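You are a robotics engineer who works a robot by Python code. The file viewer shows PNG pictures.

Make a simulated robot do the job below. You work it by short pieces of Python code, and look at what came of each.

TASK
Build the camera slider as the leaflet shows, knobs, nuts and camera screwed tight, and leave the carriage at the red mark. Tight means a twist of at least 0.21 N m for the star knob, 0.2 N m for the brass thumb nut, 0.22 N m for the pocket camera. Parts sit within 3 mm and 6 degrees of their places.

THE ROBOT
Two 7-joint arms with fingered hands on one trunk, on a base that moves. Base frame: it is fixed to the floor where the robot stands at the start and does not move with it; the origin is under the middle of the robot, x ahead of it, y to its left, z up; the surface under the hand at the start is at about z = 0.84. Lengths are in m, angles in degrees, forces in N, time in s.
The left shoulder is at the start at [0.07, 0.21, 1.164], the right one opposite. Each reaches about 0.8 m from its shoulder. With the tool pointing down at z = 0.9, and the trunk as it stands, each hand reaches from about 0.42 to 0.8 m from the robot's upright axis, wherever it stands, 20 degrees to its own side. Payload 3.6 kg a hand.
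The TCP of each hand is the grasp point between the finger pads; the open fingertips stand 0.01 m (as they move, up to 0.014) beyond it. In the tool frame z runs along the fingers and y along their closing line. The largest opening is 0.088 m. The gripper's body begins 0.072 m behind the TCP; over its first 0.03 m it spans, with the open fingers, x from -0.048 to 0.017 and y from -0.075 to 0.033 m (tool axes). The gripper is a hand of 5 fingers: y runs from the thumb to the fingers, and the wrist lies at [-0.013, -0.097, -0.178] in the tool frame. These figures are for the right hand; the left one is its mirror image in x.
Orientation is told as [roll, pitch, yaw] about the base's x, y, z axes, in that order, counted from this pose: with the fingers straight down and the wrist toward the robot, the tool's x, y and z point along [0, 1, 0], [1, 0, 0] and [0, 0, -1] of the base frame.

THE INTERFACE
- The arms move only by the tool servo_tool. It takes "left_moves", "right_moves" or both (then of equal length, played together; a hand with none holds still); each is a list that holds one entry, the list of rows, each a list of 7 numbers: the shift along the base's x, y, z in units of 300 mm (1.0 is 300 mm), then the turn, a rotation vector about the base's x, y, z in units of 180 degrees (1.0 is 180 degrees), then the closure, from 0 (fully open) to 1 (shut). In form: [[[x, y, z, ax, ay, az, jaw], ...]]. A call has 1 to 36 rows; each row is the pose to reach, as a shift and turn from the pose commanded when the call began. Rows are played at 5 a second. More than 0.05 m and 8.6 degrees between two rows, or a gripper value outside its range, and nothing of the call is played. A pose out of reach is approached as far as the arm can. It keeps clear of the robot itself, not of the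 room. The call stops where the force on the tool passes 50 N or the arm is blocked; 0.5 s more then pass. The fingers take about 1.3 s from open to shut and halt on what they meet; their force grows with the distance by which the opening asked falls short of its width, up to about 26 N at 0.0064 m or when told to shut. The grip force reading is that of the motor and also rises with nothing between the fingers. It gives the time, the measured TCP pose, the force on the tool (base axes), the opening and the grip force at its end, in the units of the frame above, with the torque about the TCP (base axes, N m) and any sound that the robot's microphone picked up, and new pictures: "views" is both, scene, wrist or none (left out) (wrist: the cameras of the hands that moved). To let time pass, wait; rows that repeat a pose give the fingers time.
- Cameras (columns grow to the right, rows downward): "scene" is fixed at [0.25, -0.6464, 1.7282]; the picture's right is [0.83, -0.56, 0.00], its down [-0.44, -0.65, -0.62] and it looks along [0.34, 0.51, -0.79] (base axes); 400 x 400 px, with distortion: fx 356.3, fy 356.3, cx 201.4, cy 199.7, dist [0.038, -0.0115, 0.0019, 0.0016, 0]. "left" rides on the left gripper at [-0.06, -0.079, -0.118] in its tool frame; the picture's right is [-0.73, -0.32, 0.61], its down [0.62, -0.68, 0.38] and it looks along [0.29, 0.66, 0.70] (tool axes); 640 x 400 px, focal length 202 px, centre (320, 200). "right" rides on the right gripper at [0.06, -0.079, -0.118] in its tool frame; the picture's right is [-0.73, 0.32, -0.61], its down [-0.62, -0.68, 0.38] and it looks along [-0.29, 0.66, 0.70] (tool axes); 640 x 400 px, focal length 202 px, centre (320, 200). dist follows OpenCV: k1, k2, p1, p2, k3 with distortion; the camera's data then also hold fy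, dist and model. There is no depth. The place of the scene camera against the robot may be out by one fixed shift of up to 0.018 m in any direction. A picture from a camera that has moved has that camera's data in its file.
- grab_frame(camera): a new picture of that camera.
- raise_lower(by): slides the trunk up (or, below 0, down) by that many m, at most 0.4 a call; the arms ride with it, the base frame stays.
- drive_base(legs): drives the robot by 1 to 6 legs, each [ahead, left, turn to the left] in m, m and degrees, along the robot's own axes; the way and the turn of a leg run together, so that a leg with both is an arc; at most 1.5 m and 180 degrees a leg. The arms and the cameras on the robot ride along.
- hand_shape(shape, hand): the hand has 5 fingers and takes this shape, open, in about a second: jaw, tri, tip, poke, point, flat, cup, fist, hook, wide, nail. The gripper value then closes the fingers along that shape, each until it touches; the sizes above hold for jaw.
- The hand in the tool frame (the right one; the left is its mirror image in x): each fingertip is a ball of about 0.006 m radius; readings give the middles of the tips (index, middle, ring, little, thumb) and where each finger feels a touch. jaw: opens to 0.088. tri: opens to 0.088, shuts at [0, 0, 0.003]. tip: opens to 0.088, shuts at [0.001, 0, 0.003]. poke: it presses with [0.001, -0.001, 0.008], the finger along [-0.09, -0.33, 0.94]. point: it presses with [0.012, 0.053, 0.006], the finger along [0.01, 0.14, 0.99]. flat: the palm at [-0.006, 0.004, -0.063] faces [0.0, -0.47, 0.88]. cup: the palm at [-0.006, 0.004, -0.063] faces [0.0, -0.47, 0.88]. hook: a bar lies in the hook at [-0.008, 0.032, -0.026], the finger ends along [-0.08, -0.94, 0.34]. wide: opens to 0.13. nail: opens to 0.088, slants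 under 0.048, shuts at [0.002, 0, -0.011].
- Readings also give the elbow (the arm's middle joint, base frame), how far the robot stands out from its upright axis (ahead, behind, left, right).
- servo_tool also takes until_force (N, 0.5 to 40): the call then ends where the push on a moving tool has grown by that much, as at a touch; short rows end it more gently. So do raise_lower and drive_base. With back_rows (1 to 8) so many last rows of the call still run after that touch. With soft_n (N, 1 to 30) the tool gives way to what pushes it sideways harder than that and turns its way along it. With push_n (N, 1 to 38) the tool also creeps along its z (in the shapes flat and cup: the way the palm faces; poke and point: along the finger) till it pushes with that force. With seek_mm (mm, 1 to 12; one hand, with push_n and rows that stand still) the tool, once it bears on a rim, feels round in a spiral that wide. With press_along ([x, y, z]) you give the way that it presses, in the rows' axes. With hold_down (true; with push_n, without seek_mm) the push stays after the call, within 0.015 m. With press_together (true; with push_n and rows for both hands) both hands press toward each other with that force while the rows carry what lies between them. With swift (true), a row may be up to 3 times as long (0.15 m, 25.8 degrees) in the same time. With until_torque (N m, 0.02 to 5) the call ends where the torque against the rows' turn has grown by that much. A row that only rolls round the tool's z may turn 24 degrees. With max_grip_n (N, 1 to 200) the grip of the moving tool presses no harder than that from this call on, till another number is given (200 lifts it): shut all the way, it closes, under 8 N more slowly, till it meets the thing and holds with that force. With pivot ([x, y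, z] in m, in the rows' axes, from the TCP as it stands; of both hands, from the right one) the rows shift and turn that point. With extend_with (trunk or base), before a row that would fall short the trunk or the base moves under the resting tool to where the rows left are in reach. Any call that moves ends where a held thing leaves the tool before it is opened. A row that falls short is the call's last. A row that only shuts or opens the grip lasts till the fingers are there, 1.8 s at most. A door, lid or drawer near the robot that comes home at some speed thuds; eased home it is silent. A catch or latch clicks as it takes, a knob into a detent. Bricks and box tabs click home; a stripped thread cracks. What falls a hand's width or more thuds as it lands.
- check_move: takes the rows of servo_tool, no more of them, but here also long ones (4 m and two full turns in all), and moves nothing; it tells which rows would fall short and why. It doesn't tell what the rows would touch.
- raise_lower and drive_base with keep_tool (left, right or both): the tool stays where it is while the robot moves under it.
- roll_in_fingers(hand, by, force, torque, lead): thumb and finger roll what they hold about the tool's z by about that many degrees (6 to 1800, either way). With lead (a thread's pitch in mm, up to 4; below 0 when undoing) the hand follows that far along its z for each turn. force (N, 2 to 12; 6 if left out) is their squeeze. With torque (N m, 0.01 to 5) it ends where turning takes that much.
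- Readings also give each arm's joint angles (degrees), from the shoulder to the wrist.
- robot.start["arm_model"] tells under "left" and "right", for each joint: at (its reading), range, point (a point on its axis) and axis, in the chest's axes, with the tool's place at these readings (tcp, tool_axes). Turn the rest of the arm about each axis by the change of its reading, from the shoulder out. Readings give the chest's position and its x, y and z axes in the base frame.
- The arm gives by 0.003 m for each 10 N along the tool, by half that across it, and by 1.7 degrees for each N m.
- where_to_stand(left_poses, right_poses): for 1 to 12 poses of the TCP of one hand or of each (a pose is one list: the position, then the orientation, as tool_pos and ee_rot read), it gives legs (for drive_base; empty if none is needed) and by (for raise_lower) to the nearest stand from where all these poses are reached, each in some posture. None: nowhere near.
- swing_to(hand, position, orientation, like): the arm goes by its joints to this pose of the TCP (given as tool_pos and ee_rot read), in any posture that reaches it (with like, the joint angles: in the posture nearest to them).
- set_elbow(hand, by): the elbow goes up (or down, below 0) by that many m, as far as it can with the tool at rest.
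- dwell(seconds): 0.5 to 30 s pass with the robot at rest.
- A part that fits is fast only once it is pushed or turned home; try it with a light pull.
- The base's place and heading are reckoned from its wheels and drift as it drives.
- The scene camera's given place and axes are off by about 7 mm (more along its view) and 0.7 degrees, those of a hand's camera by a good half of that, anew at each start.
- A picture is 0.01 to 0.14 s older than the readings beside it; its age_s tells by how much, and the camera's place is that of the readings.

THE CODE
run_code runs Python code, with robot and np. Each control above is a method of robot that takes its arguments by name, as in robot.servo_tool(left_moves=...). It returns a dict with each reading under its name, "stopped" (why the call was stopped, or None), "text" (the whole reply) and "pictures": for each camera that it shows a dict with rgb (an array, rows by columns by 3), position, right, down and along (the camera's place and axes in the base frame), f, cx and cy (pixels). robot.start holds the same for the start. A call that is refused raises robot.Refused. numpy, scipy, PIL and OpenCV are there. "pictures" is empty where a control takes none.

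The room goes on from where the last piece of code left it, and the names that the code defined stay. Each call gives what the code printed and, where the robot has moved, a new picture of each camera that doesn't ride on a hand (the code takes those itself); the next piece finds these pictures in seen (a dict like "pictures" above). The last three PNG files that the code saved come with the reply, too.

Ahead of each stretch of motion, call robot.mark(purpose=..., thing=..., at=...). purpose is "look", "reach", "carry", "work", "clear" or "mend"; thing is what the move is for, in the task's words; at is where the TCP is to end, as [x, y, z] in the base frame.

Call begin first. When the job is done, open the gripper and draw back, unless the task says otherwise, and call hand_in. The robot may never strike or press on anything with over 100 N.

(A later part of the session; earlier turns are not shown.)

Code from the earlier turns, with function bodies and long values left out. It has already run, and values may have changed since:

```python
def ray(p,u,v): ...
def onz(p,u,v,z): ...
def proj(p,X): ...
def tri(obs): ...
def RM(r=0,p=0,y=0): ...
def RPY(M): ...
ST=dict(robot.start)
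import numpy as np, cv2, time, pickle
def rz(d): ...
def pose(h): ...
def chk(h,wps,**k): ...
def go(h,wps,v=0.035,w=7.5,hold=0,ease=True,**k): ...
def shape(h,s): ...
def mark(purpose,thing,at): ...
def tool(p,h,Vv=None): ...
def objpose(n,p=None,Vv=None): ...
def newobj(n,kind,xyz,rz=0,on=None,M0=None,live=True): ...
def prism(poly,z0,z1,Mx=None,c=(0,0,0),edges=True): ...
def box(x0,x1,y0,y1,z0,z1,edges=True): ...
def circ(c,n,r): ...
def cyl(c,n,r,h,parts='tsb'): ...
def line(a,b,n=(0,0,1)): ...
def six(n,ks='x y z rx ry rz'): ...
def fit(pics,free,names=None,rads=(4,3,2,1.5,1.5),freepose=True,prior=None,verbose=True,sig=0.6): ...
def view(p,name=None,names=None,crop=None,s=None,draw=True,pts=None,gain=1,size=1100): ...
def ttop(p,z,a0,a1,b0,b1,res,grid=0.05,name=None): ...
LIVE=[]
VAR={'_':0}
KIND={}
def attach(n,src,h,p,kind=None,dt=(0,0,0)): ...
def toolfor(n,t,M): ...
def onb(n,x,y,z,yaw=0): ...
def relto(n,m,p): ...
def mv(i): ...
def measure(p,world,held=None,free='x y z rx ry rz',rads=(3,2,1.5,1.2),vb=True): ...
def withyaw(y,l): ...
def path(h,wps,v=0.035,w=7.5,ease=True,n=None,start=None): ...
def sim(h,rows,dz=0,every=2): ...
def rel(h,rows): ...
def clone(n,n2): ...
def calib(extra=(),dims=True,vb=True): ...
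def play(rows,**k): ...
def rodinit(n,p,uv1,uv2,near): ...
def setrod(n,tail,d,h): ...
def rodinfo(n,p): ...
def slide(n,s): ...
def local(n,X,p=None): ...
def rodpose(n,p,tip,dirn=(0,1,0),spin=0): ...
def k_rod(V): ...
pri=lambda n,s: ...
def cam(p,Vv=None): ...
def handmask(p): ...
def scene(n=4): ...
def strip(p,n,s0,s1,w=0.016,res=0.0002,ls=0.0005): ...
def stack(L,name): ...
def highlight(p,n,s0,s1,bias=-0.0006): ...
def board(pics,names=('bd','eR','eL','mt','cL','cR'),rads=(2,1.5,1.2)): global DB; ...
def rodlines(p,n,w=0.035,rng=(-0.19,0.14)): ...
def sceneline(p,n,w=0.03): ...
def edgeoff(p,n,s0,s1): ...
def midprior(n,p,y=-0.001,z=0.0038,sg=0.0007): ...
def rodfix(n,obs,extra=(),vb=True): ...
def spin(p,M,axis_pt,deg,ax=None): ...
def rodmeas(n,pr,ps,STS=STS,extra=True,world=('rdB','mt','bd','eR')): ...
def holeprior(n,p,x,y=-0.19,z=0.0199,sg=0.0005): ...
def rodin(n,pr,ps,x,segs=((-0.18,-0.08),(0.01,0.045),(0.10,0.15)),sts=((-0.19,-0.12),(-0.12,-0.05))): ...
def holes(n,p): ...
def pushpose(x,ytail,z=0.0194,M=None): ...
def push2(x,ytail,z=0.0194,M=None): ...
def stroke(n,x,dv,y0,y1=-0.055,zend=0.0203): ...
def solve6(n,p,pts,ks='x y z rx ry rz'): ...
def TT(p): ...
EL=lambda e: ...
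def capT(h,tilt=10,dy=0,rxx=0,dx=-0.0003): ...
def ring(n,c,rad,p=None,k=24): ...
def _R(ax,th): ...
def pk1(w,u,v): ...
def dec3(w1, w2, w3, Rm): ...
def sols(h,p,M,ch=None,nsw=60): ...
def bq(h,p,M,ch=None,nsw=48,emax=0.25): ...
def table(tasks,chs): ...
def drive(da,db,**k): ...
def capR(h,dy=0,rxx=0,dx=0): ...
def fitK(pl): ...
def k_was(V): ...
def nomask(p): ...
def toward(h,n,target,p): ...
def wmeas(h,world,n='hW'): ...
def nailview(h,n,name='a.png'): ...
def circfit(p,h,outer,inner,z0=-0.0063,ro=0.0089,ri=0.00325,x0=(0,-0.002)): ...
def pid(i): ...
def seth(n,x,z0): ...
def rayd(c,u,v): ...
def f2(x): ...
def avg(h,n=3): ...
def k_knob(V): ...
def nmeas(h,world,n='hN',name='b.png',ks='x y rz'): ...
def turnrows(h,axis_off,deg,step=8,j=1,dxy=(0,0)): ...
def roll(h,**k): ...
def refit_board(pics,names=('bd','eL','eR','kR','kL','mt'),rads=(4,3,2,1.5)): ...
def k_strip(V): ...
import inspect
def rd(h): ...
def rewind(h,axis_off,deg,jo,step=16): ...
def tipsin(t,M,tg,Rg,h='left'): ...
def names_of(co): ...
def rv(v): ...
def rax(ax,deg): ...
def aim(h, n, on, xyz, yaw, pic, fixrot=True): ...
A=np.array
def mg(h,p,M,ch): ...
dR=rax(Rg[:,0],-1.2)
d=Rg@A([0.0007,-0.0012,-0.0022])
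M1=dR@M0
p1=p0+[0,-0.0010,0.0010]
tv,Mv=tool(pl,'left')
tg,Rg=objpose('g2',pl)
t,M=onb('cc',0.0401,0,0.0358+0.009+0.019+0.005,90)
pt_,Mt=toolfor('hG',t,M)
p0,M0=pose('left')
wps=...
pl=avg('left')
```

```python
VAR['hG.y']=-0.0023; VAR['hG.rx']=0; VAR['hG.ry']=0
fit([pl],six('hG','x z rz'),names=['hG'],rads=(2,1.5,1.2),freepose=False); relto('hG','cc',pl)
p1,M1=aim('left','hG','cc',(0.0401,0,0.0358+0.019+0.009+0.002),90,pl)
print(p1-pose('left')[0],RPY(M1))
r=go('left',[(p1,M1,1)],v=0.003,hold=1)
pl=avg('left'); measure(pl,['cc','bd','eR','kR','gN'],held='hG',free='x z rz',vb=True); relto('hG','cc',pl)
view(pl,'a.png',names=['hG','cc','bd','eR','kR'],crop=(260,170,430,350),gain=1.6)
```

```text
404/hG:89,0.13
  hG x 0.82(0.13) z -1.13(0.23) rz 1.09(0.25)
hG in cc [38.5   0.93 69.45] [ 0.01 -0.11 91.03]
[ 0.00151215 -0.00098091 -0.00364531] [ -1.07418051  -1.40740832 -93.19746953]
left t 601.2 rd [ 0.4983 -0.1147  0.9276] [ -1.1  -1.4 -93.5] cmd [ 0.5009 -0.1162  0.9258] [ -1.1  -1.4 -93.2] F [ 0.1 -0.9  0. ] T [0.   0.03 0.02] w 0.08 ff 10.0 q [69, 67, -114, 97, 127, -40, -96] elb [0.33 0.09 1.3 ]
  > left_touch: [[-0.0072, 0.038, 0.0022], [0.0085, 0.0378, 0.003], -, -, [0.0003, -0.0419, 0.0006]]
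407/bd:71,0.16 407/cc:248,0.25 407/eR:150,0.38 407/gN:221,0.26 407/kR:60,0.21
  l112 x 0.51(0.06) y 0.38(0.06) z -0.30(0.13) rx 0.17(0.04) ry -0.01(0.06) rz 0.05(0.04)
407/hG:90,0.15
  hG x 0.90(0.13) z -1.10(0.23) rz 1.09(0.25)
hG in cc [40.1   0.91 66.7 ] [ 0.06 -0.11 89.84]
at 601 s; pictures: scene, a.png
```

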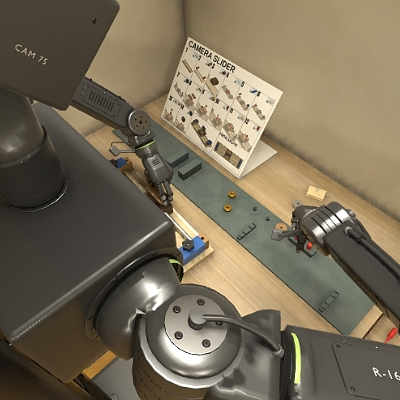

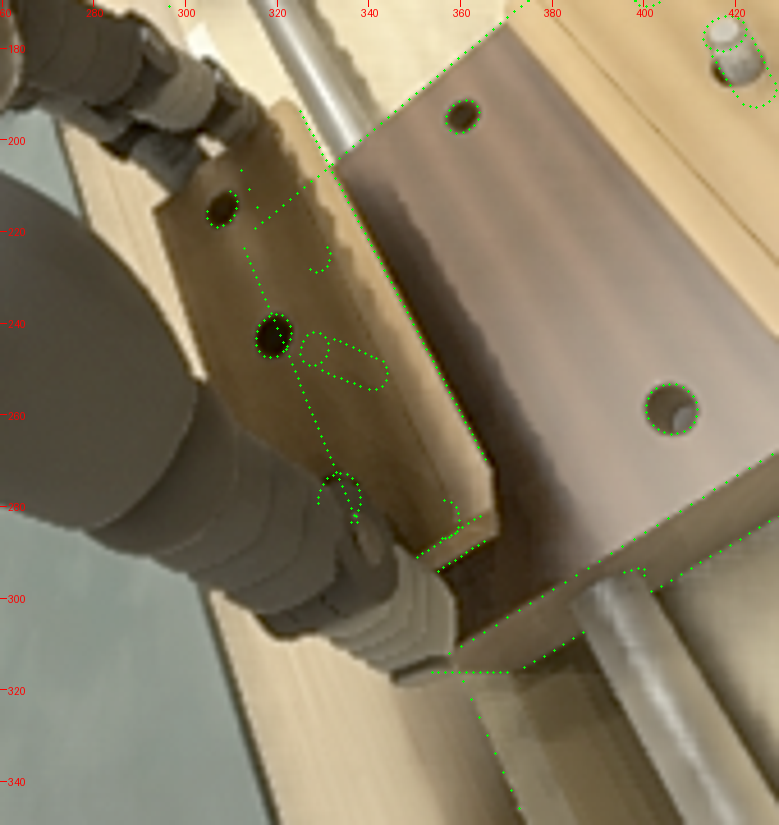

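```python
p0,M0=pose('left'); M1=rz(0.15)@M0; d=A([0.0001,-0.0007,0])
mark('carry','guide strip',p0+d+[0,0,-0.022])
rows=[(p0+d+[0,0,-0.0005],M1,1)]+[(p0+d+[0,0,-0.002*i],M1,1) for i in range(1,13)]
r=play({'left':rows},until_force=3); print(r['stopped'])
pl=avg('left'); measure(pl,['cc','bd','eR','kR','gN'],held='hG',free='x y z rz',vb=True); relto('hG','cc',pl)
view(pl,'a.png',names=['hG','cc','bd','eR','kR'],crop=(260,170,430,350),gain=1.6)
```

```text
left t 604.4 rd [ 0.4992 -0.1139  0.9083] [ -1.3  -1.3 -92.8] cmd [ 0.4992 -0.1139  0.9083] [ -1.3  -1.3 -92.8] F [-0.6  1.   1. ] T [ 0.04 -0.01  0.01] w 0.0801 ff 9.6 q [66, 65, -113, 94, 129, -38, -98] elb [0.34 0.09 1.29]
STOPPED: stopped in row 13 (left hand): the force on the tool changed by as much as was asked; the commanded pose now lies on the row's line, as far along as the tool got
  > left_touch: [[-0.0065, 0.0381, 0.0022], [0.0086, 0.0375, 0.0024], -, -, [0.0003, -0.0417, 0.0001]] | stopped in row 13 (left hand): the force on the tool changed by as much as was asked; the commanded pose now lies on the row's line, as far along as the tool got
stopped in row 13 (left hand): the force on the tool changed by as much as was asked; the commanded pose now lies on the row's line, as far along as the tool got
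410/bd:67,0.76 410/cc:231,0.25 410/eR:154,0.33 410/gN:243,0.20 410/kR:62,0.20
  l113 x -0.39(0.05) y -0.02(0.06) z -0.66(0.15) rx 0.14(0.04) ry -0.07(0.07) rz 0.03(0.04)
410/hG:83,0.11
  hG x 1.48(0.25) y -1.76(0.26) z -0.14(0.63) rz 0.48(0.26)
hG in cc [40.18  0.15 46.06] [ 0.16 -0.14 89.83]
at 604 s; pictures: scene, a.png
```

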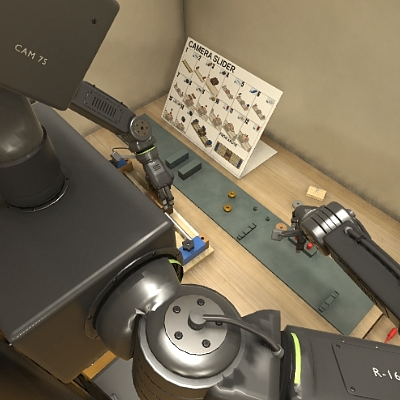

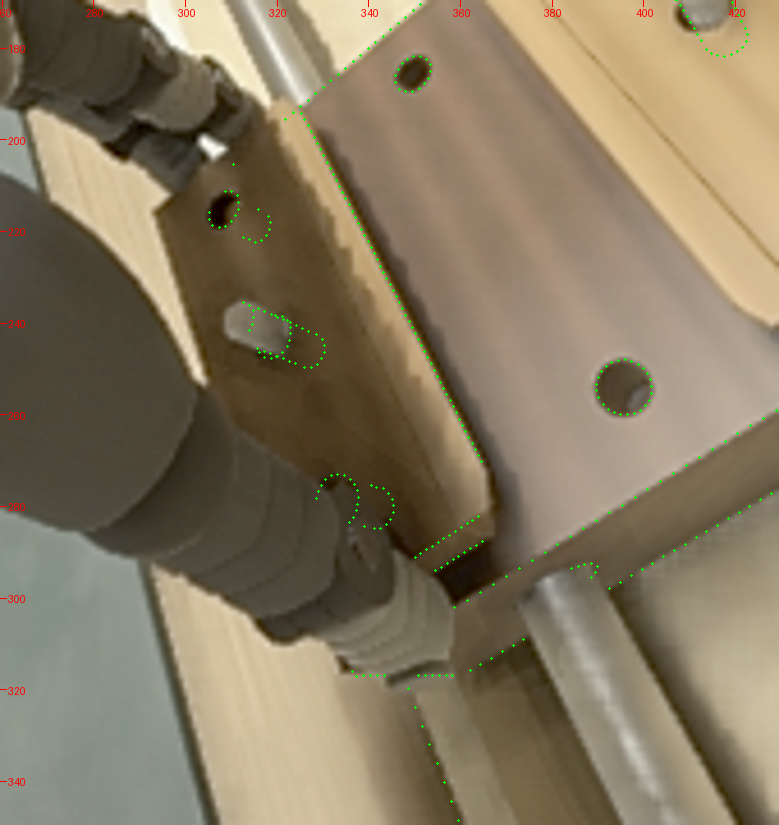

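```python
pA=pid(392); pB=pid(395); pC=pid(386); pD=pid(389)
view(pA,'a.png',crop=(360,330,440,400),draw=False)
view(pid(407),'b.png',crop=(200,230,270,300),draw=False)
view(pid(354),'c.png',crop=(265,120,315,165),draw=False)
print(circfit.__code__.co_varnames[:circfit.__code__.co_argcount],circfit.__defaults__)
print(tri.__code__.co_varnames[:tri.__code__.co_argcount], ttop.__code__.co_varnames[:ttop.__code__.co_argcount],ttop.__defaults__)
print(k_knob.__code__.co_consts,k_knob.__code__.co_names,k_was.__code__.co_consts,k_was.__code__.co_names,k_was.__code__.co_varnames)
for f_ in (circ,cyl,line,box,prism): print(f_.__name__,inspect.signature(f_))
```

```text
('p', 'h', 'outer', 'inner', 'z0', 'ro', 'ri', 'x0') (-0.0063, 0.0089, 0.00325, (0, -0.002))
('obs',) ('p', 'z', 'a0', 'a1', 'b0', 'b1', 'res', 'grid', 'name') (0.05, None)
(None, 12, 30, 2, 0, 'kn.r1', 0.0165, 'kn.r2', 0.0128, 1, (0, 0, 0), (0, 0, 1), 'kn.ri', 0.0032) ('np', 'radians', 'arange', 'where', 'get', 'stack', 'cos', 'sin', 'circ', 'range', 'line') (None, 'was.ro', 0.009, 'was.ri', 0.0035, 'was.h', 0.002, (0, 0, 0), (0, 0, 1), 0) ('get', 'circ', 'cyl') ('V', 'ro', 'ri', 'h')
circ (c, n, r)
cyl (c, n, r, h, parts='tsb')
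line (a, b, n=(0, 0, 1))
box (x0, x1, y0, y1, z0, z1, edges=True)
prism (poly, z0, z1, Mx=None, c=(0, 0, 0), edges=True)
at 604 s; pictures: a.png, b.png, c.png
```

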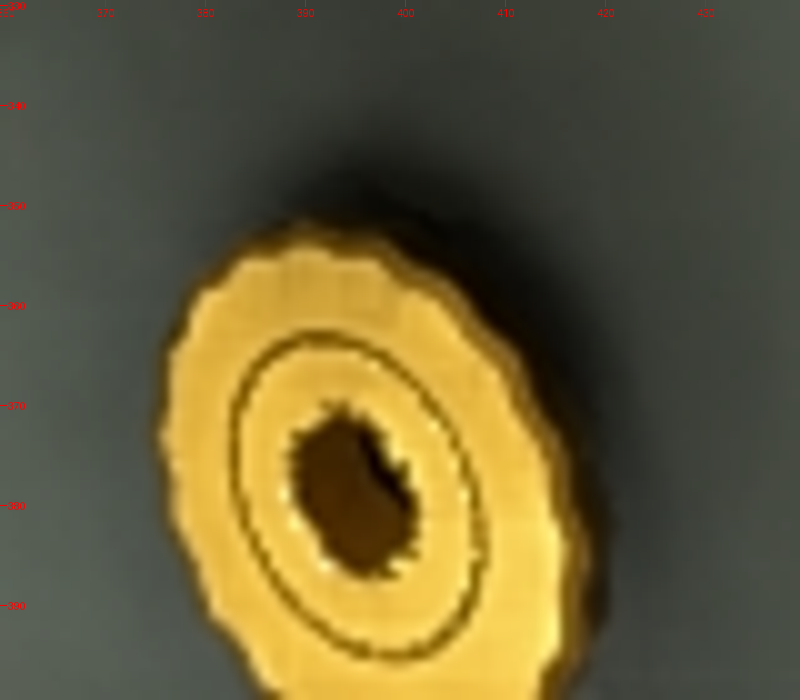

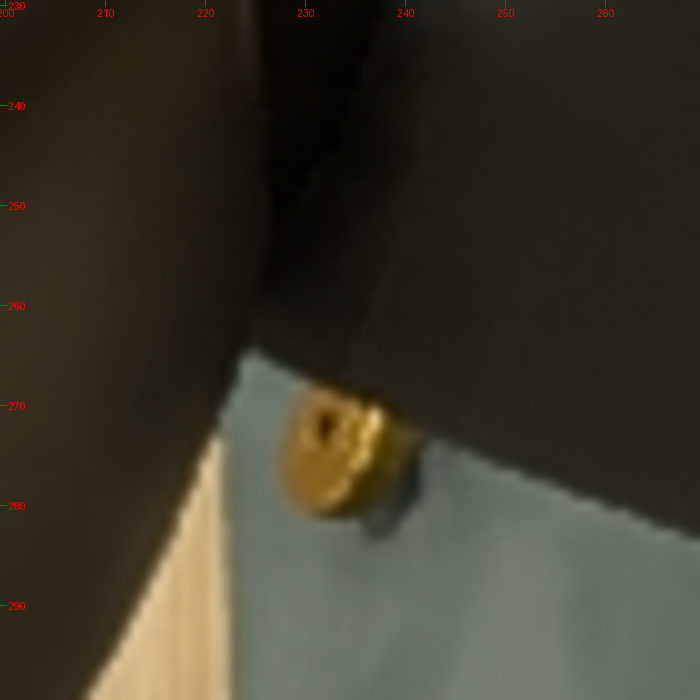

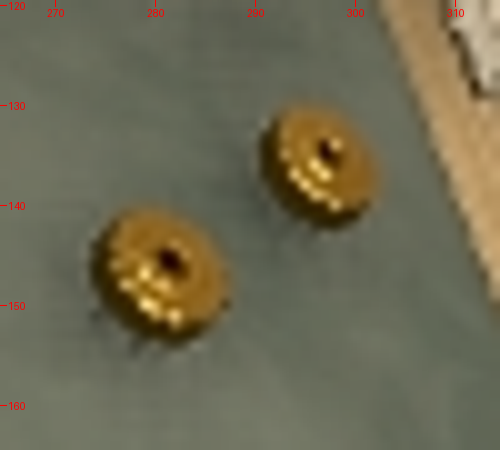

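```python
print(tri([(pid(392),395,378.5),(pid(354),297.2,135.0),(pid(389),245.8,112.2)]))
print(tri([(pid(407),232.2,272),(pid(354),281.3,145.6),(pid(389),224.5,120.5)]))
print(type(k_was(VAR)), [type(x) for x in k_was(VAR)], k_was(VAR))
```

```text
(array([ 0.69108604, -0.22299017,  0.86241366]), [0.0031, 0.0006, 0.0034])
(array([ 0.66752335, -0.22714753,  0.84888356]), [0.0287, 0.0123, 0.0183])
<class 'list'> [<class 'tuple'>, <class 'tuple'>] [('circ', array([0., 0., 0.]), array([0., 0., 1.]), 0.003236284153264449), ('cyl', array([ 0.    ,  0.    , -0.0018]), array([0., 0., 1.]), 0.008933352097600617, 0.0018, 'tsb')]
at 604 s; pictures: none, as the robot has not moved
```

```python
def k_nut(V):
    ro=V.get('nut.ro',0.012); ri=V.get('nut.ri',0.003); h=V.get('nut.h',0.006)
    return [circ((0,0,0),(0,0,1),ri), cyl((0,0,-h),(0,0,1),ro,h)]
KIND['nut']=k_nut
VAR.update({'nut.ro':0.012,'nut.ri':0.003,'nut.h':0.006})
print(tri([(pid(392),395,378.5),(pid(389),245.8,112.2)]),tri([(pid(392),395,378.5),(pid(354),297.2,135.0)]),tri([(pid(392),395,378.5),(pid(407),232.2,272)]))
newobj('t2','nut',(0.690,-0.222,0.8615),0); newobj('t1','nut',(0.6425,-0.249,0.8615),0)
print({k:(v if k not in('rgb','img','g') else '') for k,v in pid(392).items() if not isinstance(v,np.ndarray)})
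```

```text
(array([ 0.69081259, -0.22289586,  0.86174767]), [0.0033, 0.0033]) (array([ 0.6927332 , -0.22382135,  0.8622663 ]), [0.0014, 0.0014]) (array([ 0.69411759, -0.22413557,  0.86232546]), [0.0009, 0.0009])
{'f': 201.9, 'cx': 320.0, 'cy': 200.0, 'age_s': 0.054, 'hand': 'left', 'id': 392, 't': 584.5, 'stand': 3, 'rd': {'left': (array([ 0.68438088, -0.13915213,  0.8918    ]), array([[-0.98188853, -0.18566662,  0.03772035],
       [-0.18552976,  0.9826128 ,  0.00712733],
       [-0.03838781, -0.        , -0.99926292]])), 'right': (array([ 0.5935934 , -0.50932365,  1.0488    ]), array([[-0.6401097 ,  0.76828235, -0.00134091],
       [ 0.76828352,  0.64010872, -0.0011172 ],
       [ 0.        , -0.00174533, -0.99999848]]))}, 'cmd': {'left': (array([ 0.68677558, -0.1390575 ,  0.89119824]), array([[-0.98186585, -0.1864506 ,  0.03428751],
       [-0.18633702,  0.98246434,  0.00650703],
       [-0.0348995 , -0.        , -0.99939083]])), 'right': (array([ 0.59562819, -0.50931072,  1.04751291]), array([[-0.63921361,  0.76902914,  0.00037893],
       [ 0.76902559,  0.63921202, -0.00276142],
       [-0.00236583, -0.00147373, -0.99999612]]))}, 'tips': {'left': array([[-0.0079,  0.0494,  0.0023],
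       [ 0.0075,  0.0491,  0.0027],
       [ 0.0207, -0.0049, -0.0468],
       [ 0.0301, -0.0073, -0.0526],
       [ 0.0001, -0.0507,  0.0005]]), 'right': array([[ 0.0079,  0.0295,  0.0046],
       [-0.0082,  0.0299,  0.0042],
       [-0.021 , -0.0061, -0.0467],
       [-0.0297, -0.0065, -0.0516],
       [ 0.    , -0.0313,  0.002 ]])}, 'stop': {'left': 107, 'right': 115}, 'objs': ['bd', 'eR', 'eL', 'mt', 'rA', 'rB', 'cc', 'kL', 'kR', 'wL', 'wR', 'nL', 'g2', 'nR', 'gN'], 'q': {'left': [72.2, 16.7, -121.1, 54.9, 72.3, -80.9, 152.2], 'right': [75.8, 55.3, -99.7, 121.5, 46.8, -45.9, 42.2]}, 'F': {'left': [-0.2, -0.8, 0.3], 'right': [0.3, -1.2, 0.2]}, ('_tp', 'left'): (array([ 0.68370495, -0.13900722,  0.89191876]), array([[-0.98181759, -0.18607393,  0.03755957],
       [-0.18591239,  0.98253553,  0.00777948],
       [-0.03835117,  0.00065524, -0.99926411]]))}
at 604 s; pictures: none, as the robot has not moved
```

```python
def addobj(pics,names):
    for q in pics:
        for n in names:
            if n not in q['objs']: q['objs'].append(n)
PN=[pid(392),pid(354),pid(389),pid(407),pid(404)]
addobj(PN,['t1','t2'])
VAR.update({'t2.x':0.693,'t2.y':-0.2238,'t2.z':0.8622})
fit([pid(392),pid(354),pid(407),pid(404)],['t2.x','t2.y','t2.z','nut.ro','nut.ri','nut.h'],names=['t2'],rads=(3,2,1.5),freepose=False)
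VAR['t1.z']=VAR['t2.z']
fit([pid(354),pid(389)],['t1.x','t1.y'],names=['t1'],rads=(3,2,1.5),freepose=False)
view(pid(392),'a.png',crop=(360,330,440,400),names=['t2'])
view(pid(407),'b.png',crop=(200,230,270,300),names=['t1','t2'])
view(pid(389),'c.png',crop=(205,95,265,140),names=['t1','t2'])
```

```text
392/t2:62,0.50 354/t2:31,0.50
  t2 x 692.71(0.23) y -223.94(0.13) z 858.76(0.47)
  nut ro 10.53(0.17) ri 3.38(0.18) h 7.04(0.69)
354/t1:27,0.85 389/t1:29,0.57
  t1 x 641.84(0.41) y -249.67(0.45)
at 604 s; pictures: a.png, b.png, c.png
```

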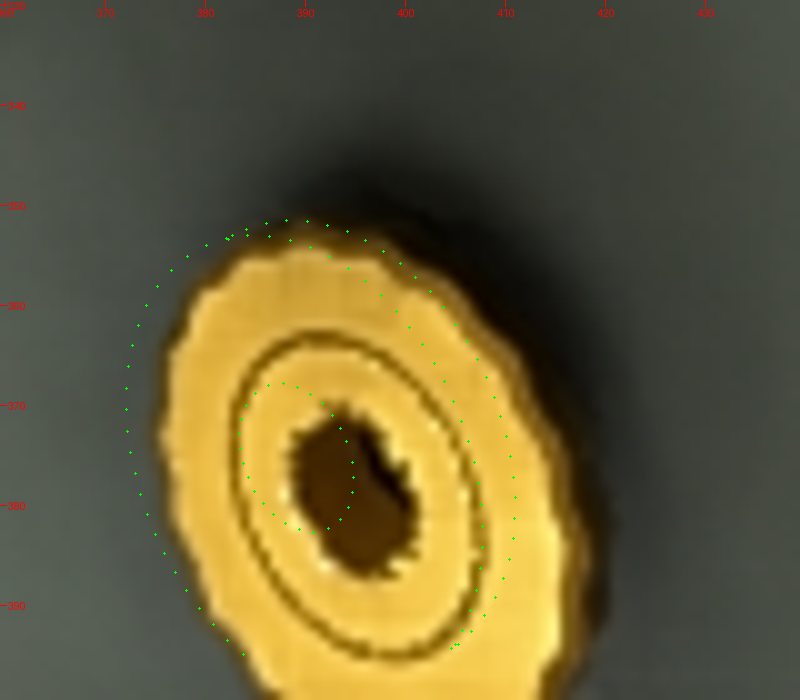

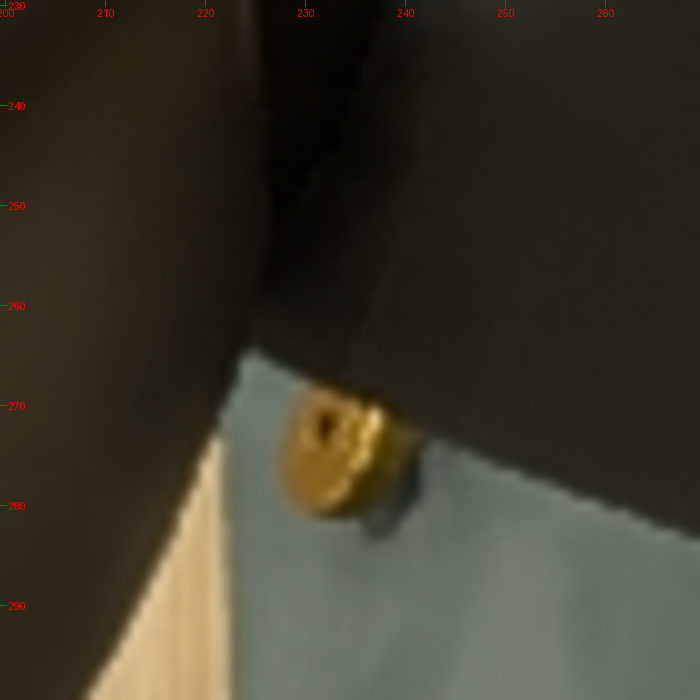

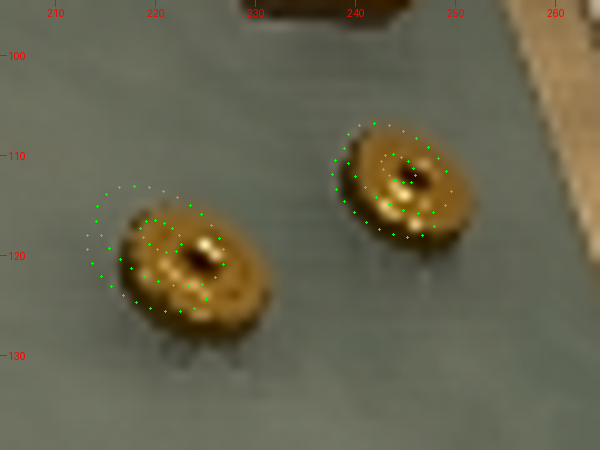

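```python
zt=0.8622
c=onz(pid(392),395,378.5,zt); print(c)
print([round(1000*np.linalg.norm(onz(pid(392),u,v,zt)-c),1) for u,v in [(376,372),(390,354),(380,358),(410,366),(415.5,385),(414,398),(380,391)]])
print([round(1000*np.linalg.norm(onz(pid(392),u,v,zt)-c),1) for u,v in [(388.5,377),(393.5,370),(401,381),(396.5,387)]], [round(1000*np.linalg.norm(onz(pid(392),u,v,zt)-c),1) for u,v in [(383,374),(392,363),(408,383),(399,395)]])
print(onz(pid(354),297.2,135.0,zt),onz(pid(389),245.8,112.2,zt),onz(pid(407),232.2,272,zt))
print(onz(pid(354),281.3,145.6,zt),onz(pid(389),224.5,120.5,zt))
ps0=pid(351); view(ps0,'a.png',crop=(215,180,245,215),draw=False)
```

```text
[ 0.69355085 -0.22495344  0.8622    ]
[11.4, 11.4, 11.7, 11.8, 11.1, 11.4, 12.1]
[3.8, 3.8, 3.4, 3.7] [7.1, 7.0, 7.1, 7.0]
[ 0.69218256 -0.22248838  0.8622    ] [ 0.68861176 -0.22053157  0.8622    ] [ 0.69435245 -0.22322255  0.8622    ]
[ 0.64468503 -0.2502245   0.8622    ] [ 0.6410558  -0.24849343  0.8622    ]
at 604 s; pictures: a.png
```

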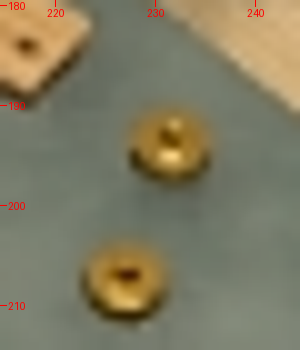

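```python
VAR.update({'nut.ro':0.0115,'nut.ri':0.0036,'nut.h':0.006,'t2.x':0.6935,'t2.y':-0.2245,'t2.z':zt,'t1.x':0.6455,'t1.y':-0.2515,'t1.z':zt})
p0,M0=pose('left')
mark('clear','guide strip',p0+[0,0,0.04])
r=play({'left':[(p0,M0,0),(p0,M0,0),(p0,M0,0),(p0+[0,0,0.006],M0,0),(p0+[0,0,0.02],M0,0)]})
LIVE.remove('hG'); newobj('gF','strip',(0.0401,0,0.0449),90,on='cc')
MN=RM(0,0,-70); hv=A([0.6455,-0.2515,zt+0.028])
mark('reach','brass thumb nut',hv)
wps=[(p0+[0.02,-0.015,0.045],M0,0),(hv+[-0.03,0.03,0.03],MN,0),(hv,MN,0)]
r=go('left',wps)
shape('left','tip')
pl=avg('left'); measure(pl,['mt'],vb=True)
view(pl,'a.png',names=['t1','t2','mt'],crop=(230,170,430,370))
ps=scene(); view(ps,'b.png',names=['gF','gN','cc'],crop=(100,140,260,270))
```

```text
left t 606.6 rd [ 0.4997 -0.1152  0.9266] [ -1.3  -1.3 -92.8] cmd [ 0.4992 -0.1139  0.9283] [ -1.3  -1.3 -92.8] F [-0.7 -0.4  0.2] T [0.   0.01 0.01] w 0.087 ff 0.0 q [68, 67, -113, 98, 127, -40, -95] elb [0.33 0.1  1.3 ]
left t 608.7 rd [ 0.6457 -0.2523  0.8903] [ -0.3   0.1 -70.2] cmd [ 0.6455 -0.2515  0.8902] [  0.   0. -70.] F [-0.8 -0.3 -0.1] T [-0.02  0.01 -0.01] w 0.0871 ff 0.0 q [69, 36, -113, 75, 121, -22, -59] elb [ 0.45 -0.02  1.26]
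413/mt:132,0.06
  l115 x 0.24(0.13) y -0.15(0.76) z -0.09(0.31) rx -0.03(0.05) ry 0.01(0.09) rz -0.04(0.05)
at 610 s; pictures: scene, a.png, b.png
```

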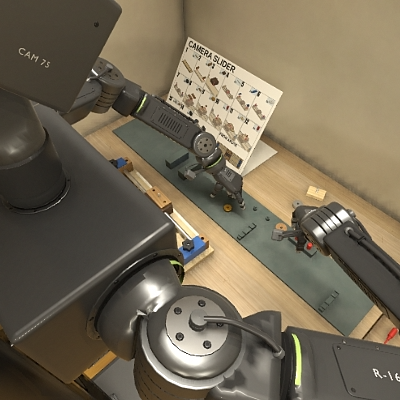

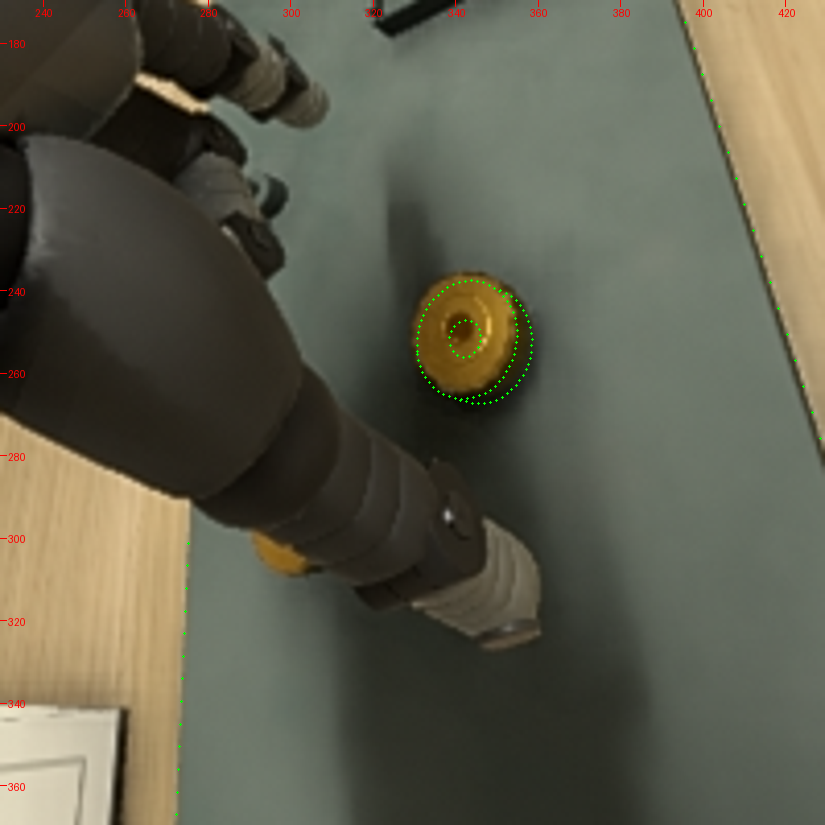

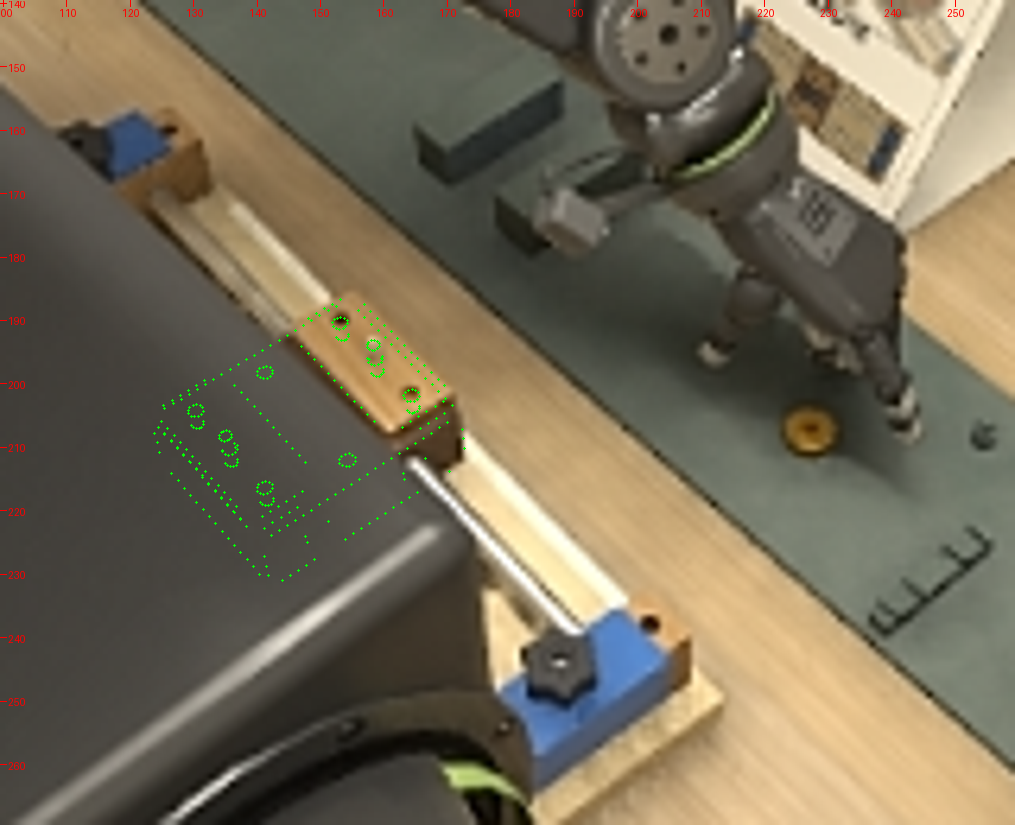

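```python
c=onz(pl,341.0,249,zt); print(c)
VAR['t1.x'],VAR['t1.y']=c[:2]
fit([pl],['t1.x','t1.y','nut.ro','nut.h'],names=['t1'],rads=(1.5,1.2),freepose=False)
view(pl,'a.png',names=['t1'],crop=(315,225,370,280),gain=1.5)
view(pl,'b.png',draw=False,crop=(315,225,370,280),gain=2)
print(tri([(pl,341.0,249),(pid(354),281.3,145.6)]))
tv,Mv=tool(pl,'left'); tg,Rg=objpose('t1',pl); print(np.round(Mv.T@(tg-tv)*1000,1),ST['left_fingertips'])
```

```text
[ 0.64762662 -0.25145124  0.8622    ]
413/t1:49,0.37
  t1 x 646.81(0.21) y -252.74(0.23)
  nut ro 11.24(0.18) h 3.82(1.46)
(array([ 0.64558557, -0.25061956,  0.86313423]), [0.0013, 0.0013])
[ 0.3 -2.6 27.1] [[0.0001, 0.0504, 0.0024], [0.0066, -0.003, -0.0381], [0.0213, -0.0064, -0.0464], [0.0302, -0.0066, -0.0521], [-0.0002, -0.0495, 0.0013]]
at 610 s; pictures: a.png, b.png
```

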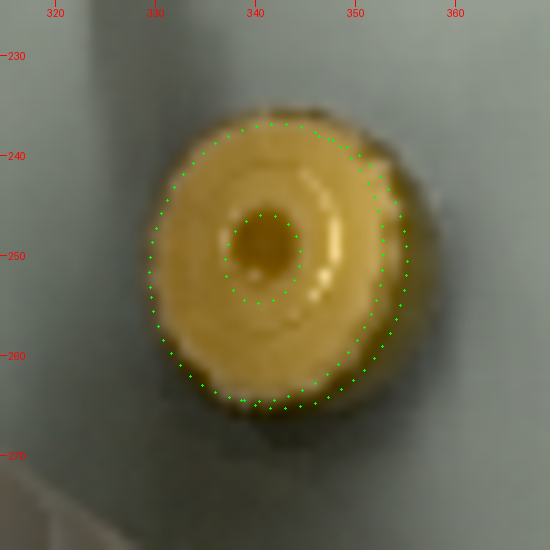

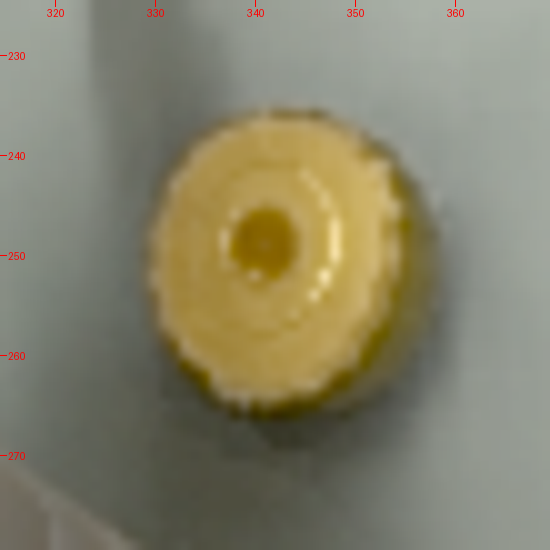

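```python
VAR.update({'nut.ro':0.0115,'nut.h':0.0075,'t1.x':0.6469,'t1.y':-0.2519})
tg,Rg=objpose('t1',pl); p0,M0=pose('left')
e=Mv.T@(tg-tv); d=Mv@(e-A([-0.0003,0,-0.0005]))
mark('reach','brass thumb nut',p0+d)
r=go('left',[(p0+d+[0,0,0.012],M0,0.5),(p0+d,M0,0.6)],v=0.012,hold=1)
pl=avg('left'); measure(pl,['mt'],vb=True)
view(pl,'a.png',names=['t1'],crop=(280,200,370,290),gain=1.5)
tv,Mv=tool(pl,'left'); tg,Rg=objpose('t1',pl); print(np.round(Mv.T@(tg-tv)*1000,1),ST['left_fingertips'])
```

```text
left t 611.4 rd [ 0.6453 -0.25    0.8612] [ -0.1   0.1 -70.2] cmd [ 0.6452 -0.248   0.8626] [  0.   0. -70.] F [-0.  -0.1  0.1] T [-0.02 -0.01 -0.02] w 0.0373 ff 0.0 q [63, 34, -109, 69, 124, -23, -66] elb [ 0.44 -0.03  1.23]
417/mt:123,0.10
  l116 x 0.79(0.11) y -0.03(0.77) z -0.15(0.28) rx 0.01(0.05) ry 0.00(0.09) rz -0.06(0.05)
[-0.5 -0.2 -1.1] [[-0.0003, 0.0242, 0.0041], [0.0074, -0.0035, -0.0402], [0.0213, -0.0064, -0.0464], [0.0302, -0.0066, -0.0521], [0.0, -0.0263, 0.0034]]
at 611 s; pictures: scene, a.png
```

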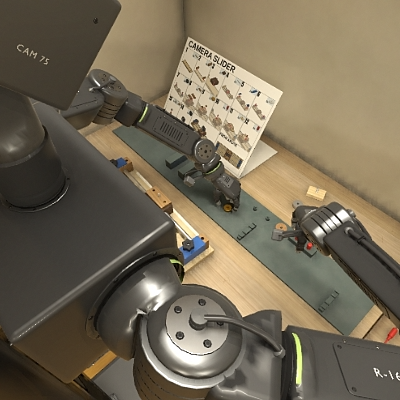

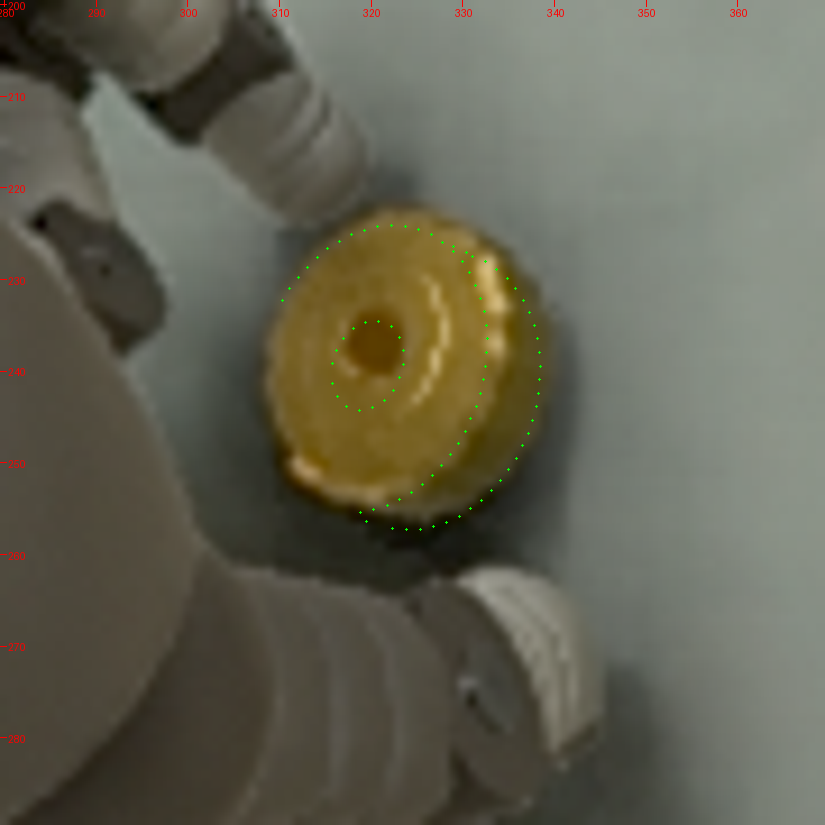

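```python
pq=pid(413)
print(tri([(pq,341.6,249.8),(pl,320.8,237.8)]), tri([(pq,341.0,248.8),(pl,320.3,237.0)]))
for z_ in (0.860,0.862,0.864): print(z_,np.round(Mv.T@(onz(pl,320.8,237.8,z_)-tv)*1000,1))
c=onz(pl,320.8,237.8,zt); VAR['t1.x'],VAR['t1.y']=c[:2]
fit([pl],['t1.x','t1.y'],names=['t1'],rads=(1.2,1.0),freepose=False)
view(pl,'a.png',names=['t1'],crop=(295,210,350,265),gain=1.5)
tg,Rg=objpose('t1',pl); print(np.round(Mv.T@(tg-tv)*1000,1))
```

```text
(array([ 0.65025563, -0.25201677,  0.85733845]), [0.0005, 0.0005]) (array([ 0.65132682, -0.25329775,  0.85640277]), [0.0005, 0.0005])
0.86 [ 1.7 -1.   1.1]
0.862 [ 0.6 -2.3 -0.9]
0.864 [-0.4 -3.7 -2.9]
417/t1:36,0.43
  t1 x 646.96(0.23) y -250.11(0.30)
[ 0.2 -1.8 -1.1]
at 611 s; pictures: a.png
```

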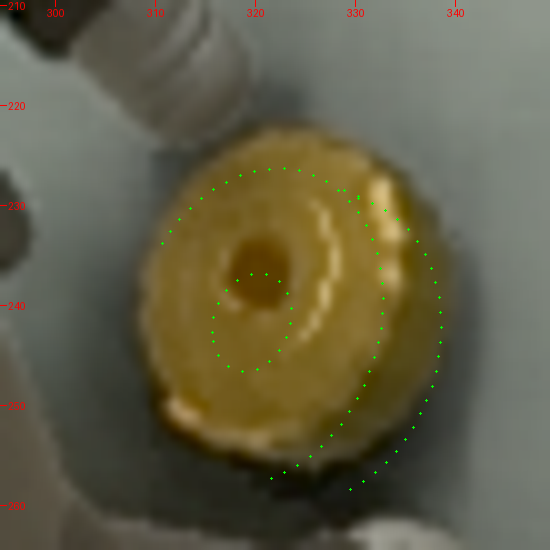

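```python
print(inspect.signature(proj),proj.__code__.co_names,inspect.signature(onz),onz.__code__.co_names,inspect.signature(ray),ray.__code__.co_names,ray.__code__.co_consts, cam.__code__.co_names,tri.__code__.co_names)
X=onz(pl,320.8,237.8,zt); print(X)
try: print(proj(pl,X))
except Exception as ex: print(ex); print(proj(cam(pl),X))
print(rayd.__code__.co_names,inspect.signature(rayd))
```

```text
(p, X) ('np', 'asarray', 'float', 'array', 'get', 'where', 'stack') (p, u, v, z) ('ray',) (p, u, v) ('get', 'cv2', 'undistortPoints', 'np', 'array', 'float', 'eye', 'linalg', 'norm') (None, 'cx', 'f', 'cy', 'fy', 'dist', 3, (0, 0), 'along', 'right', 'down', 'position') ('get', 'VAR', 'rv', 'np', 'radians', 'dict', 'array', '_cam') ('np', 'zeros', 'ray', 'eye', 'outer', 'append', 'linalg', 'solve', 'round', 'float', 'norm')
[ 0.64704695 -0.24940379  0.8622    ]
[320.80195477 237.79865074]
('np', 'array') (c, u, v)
at 611 s; pictures: none, as the robot has not moved
```

```python
cq,cl=cam(pq),cam(pl)
print(tri([(cq,341.6,249.8),(cl,320.8,237.8)]), tri([(cq,341.0,248.8),(cl,320.3,237.0)]))
print(tri([(cq,341.0,248.8),(cl,320.3,237.0),(cam(pid(354)),281.3,145.6),(cam(pid(389)),224.5,120.5)]))
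print(tri([(cam(pid(392)),395,378.5),(cam(pid(354)),297.2,135.0),(cam(pid(389)),245.8,112.2),(cam(pid(407)),232.2,272)]))
for z_ in (0.857,0.860,0.862): print(z_,np.round(Mv.T@(onz(cl,320.8,237.8,z_)-tv)*1000,1))
```

```text
(array([ 0.64721832, -0.25376419,  0.86000765]), [0.0001, 0.0001]) (array([ 0.6483128 , -0.25502181,  0.85898715]), [0.0001, 0.0001])
(array([ 0.64719025, -0.2545667 ,  0.85968556]), [0.0006, 0.0006, 0.001, 0.0002])
(array([ 0.69501531, -0.22596562,  0.85840585]), [0.0005, 0.0005, 0.0007, 0.0006])
0.857 [0.8 3.7 4.1]
0.86 [-0.7  1.7  1.1]
0.862 [-1.8  0.3 -0.9]
at 611 s; pictures: none, as the robot has not moved
```

```python
zt=0.8595
VAR.update({'t1.x':0.6475,'t1.y':-0.2543,'t1.z':zt,'t2.x':0.6945,'t2.y':-0.2257,'t2.z':zt})
fit([pl],['t1.x','t1.y','nut.ro','nut.h'],names=['t1'],rads=(1.2,1.0),freepose=False)
tg,Rg=objpose('t1',pl); e=Mv.T@(tg-tv); print(np.round(e*1000,1))
view(pl,'b.png',names=['t1'],crop=(295,210,350,265),gain=1.5)
p0,M0=pose('left'); d=Mv@(e-A([-0.0003,0,-0.0003]))
r=play({'left':[(p0+d,M0,0.62),(p0+d,M0,0.66),(p0+d,M0,1),(p0+d,M0,1)]},max_grip_n=4)
pl=avg('left'); measure(pl,['mt'],vb=False)
fit([pl],['t1.x','t1.y'],names=['t1'],rads=(2,1.2,1.0),freepose=False)
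view(pl,'a.png',names=['t1'],crop=(280,200,370,290),gain=1.5)
tv,Mv=tool(pl,'left'); tg,Rg=objpose('t1',pl); print(np.round(Mv.T@(tg-tv)*1000,1),ST['left_fingertips'])
```

```text
417/t1:63,0.16
  t1 x 647.31(0.20) y -253.89(0.16)
  nut ro 12.07(0.15) h 6.72(0.47)
[-0.7  1.8  1.6]
left t 613.6 rd [ 0.6442 -0.2522  0.8603] [ -0.1   0.  -70.2] cmd [ 0.6454 -0.2499  0.8607] [  0.   0. -70.] F [-0.  -0.1  0.4] T [ 0.03  0.01 -0.01] w 0.0198 ff 4.3 q [62, 34, -109, 68, 124, -23, -66] elb [ 0.44 -0.03  1.23]
  > left_mean force: [0.03, -0.14, 0.14] | left_touch: [[0.0001, 0.0119, 0.0032], -, -, -, [0.0001, -0.0121, 0.0021]] | right_mean force: [-0.02, -0.12, 0.03]
420/t1:36,0.19
  t1 x 647.13(0.15) y -253.54(0.23)
[ 0.2 -1.2 -0.2] [[-0.0009, 0.0158, 0.0021], [0.0065, -0.0031, -0.0465], [0.021, -0.0061, -0.0501], [0.0294, -0.0065, -0.056], [0.0, -0.017, 0.0015]]
at 614 s; pictures: scene, b.png, a.png
```

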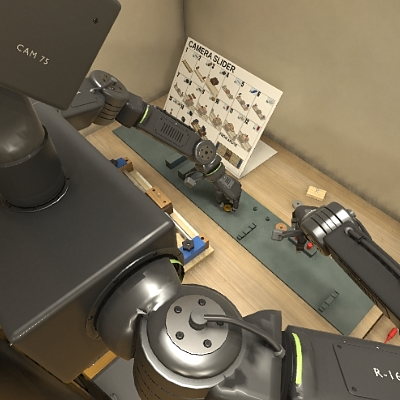

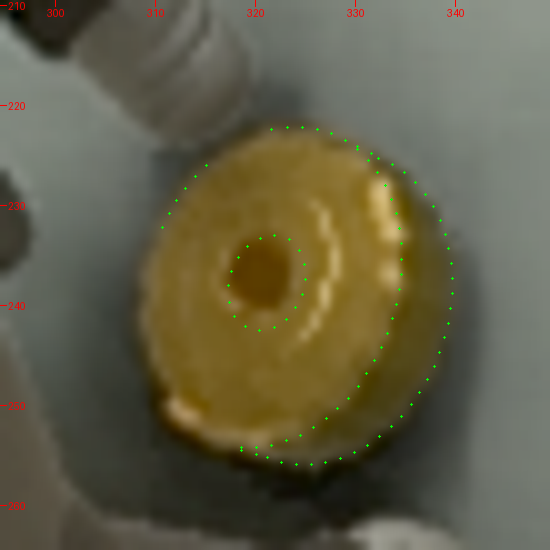

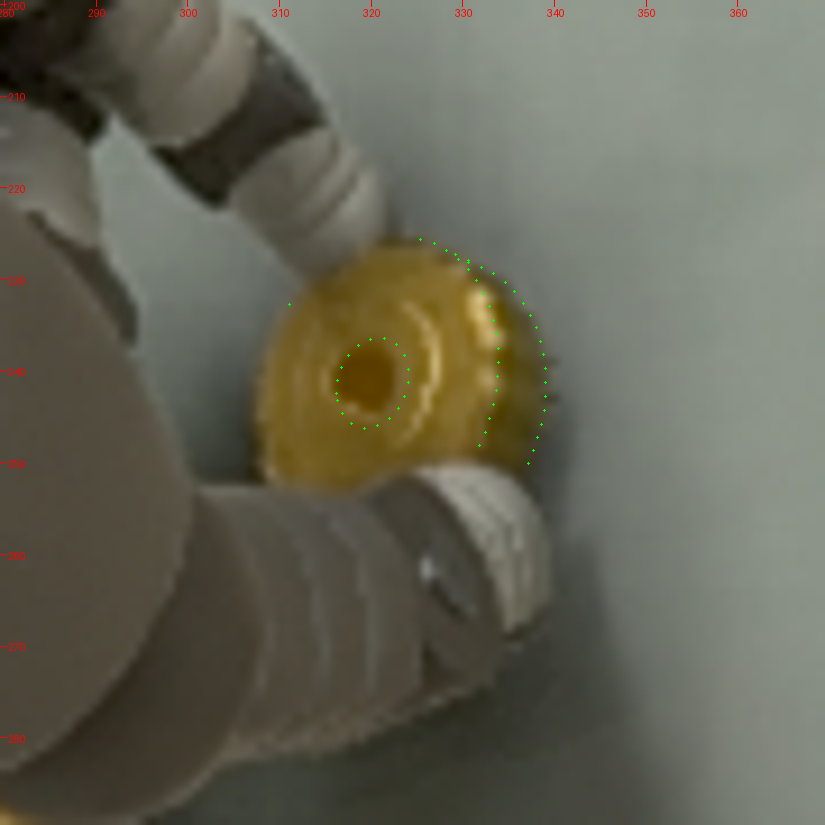

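```python
attach('hT','t1','left',pl)
VAR['hT.x'],VAR['hT.y'],VAR['hT.z']=0.0004,-0.0007,0.0004
def hoverfor(h,n,on,xyz,M):
    t,_=onb(on,*xyz,0); e=A([VAR[n+'.x'],VAR[n+'.y'],VAR[n+'.z']])
    return t-M@e
MS=RM(0,0,-85); hv=hoverfor('left','hT','cc',(0.0401,0,0.0548+0.0125+0.004),MS)
p0,M0=pose('left')
wps=[(p0+[0,0,0.015],M0,1),(A([0.60,-0.21,0.93]),RM(0,0,-75),1),(hv+[0.015,-0.012,0.015],MS,1),(hv,MS,1)]
mark('carry','brass thumb nut',hv)
r=go('left',wps,v=0.03)
WC=['cc','bd','eR','kR','gN','gF']
pl=avg('left'); measure(pl,WC,held='hT',free='x z',vb=True); relto('hT','cc',pl)
view(pl,'a.png',names=['hT']+WC,crop=(270,180,430,320),gain=1.3)
```

```text
left t 616.0 rd [ 0.5025 -0.1169  0.9327] [  0.    0.1 -85.3] cmd [ 0.5012 -0.1153  0.9331] [  0.   0. -85.] F [ 0.7  0.2 -0.9] T [ 0.01 -0.01 -0.01] w 0.0193 ff 3.9 q [69, 70, -114, 102, 122, -33, -85] elb [0.32 0.1  1.3 ]
  > left_touch: [[-0.0004, 0.0118, 0.0031], -, -, -, [-0.0017, -0.0126, 0.0031]]
423/bd:101,0.60 423/cc:243,0.28 423/eR:158,0.32 423/gF:149,0.35 423/gN:242,0.16 423/kR:72,0.23
  l118 x -0.73(0.06) y 0.12(0.05) z -0.83(0.13) rx 0.05(0.04) ry -0.04(0.07) rz 0.01(0.03)
423/hT:40,0.34
  hT x 0.30(0.21) z 0.85(0.37)
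hT in cc [42.65 -3.55 69.64] [  0.16  -0.31 -12.75]
at 616 s; pictures: scene, a.png
```

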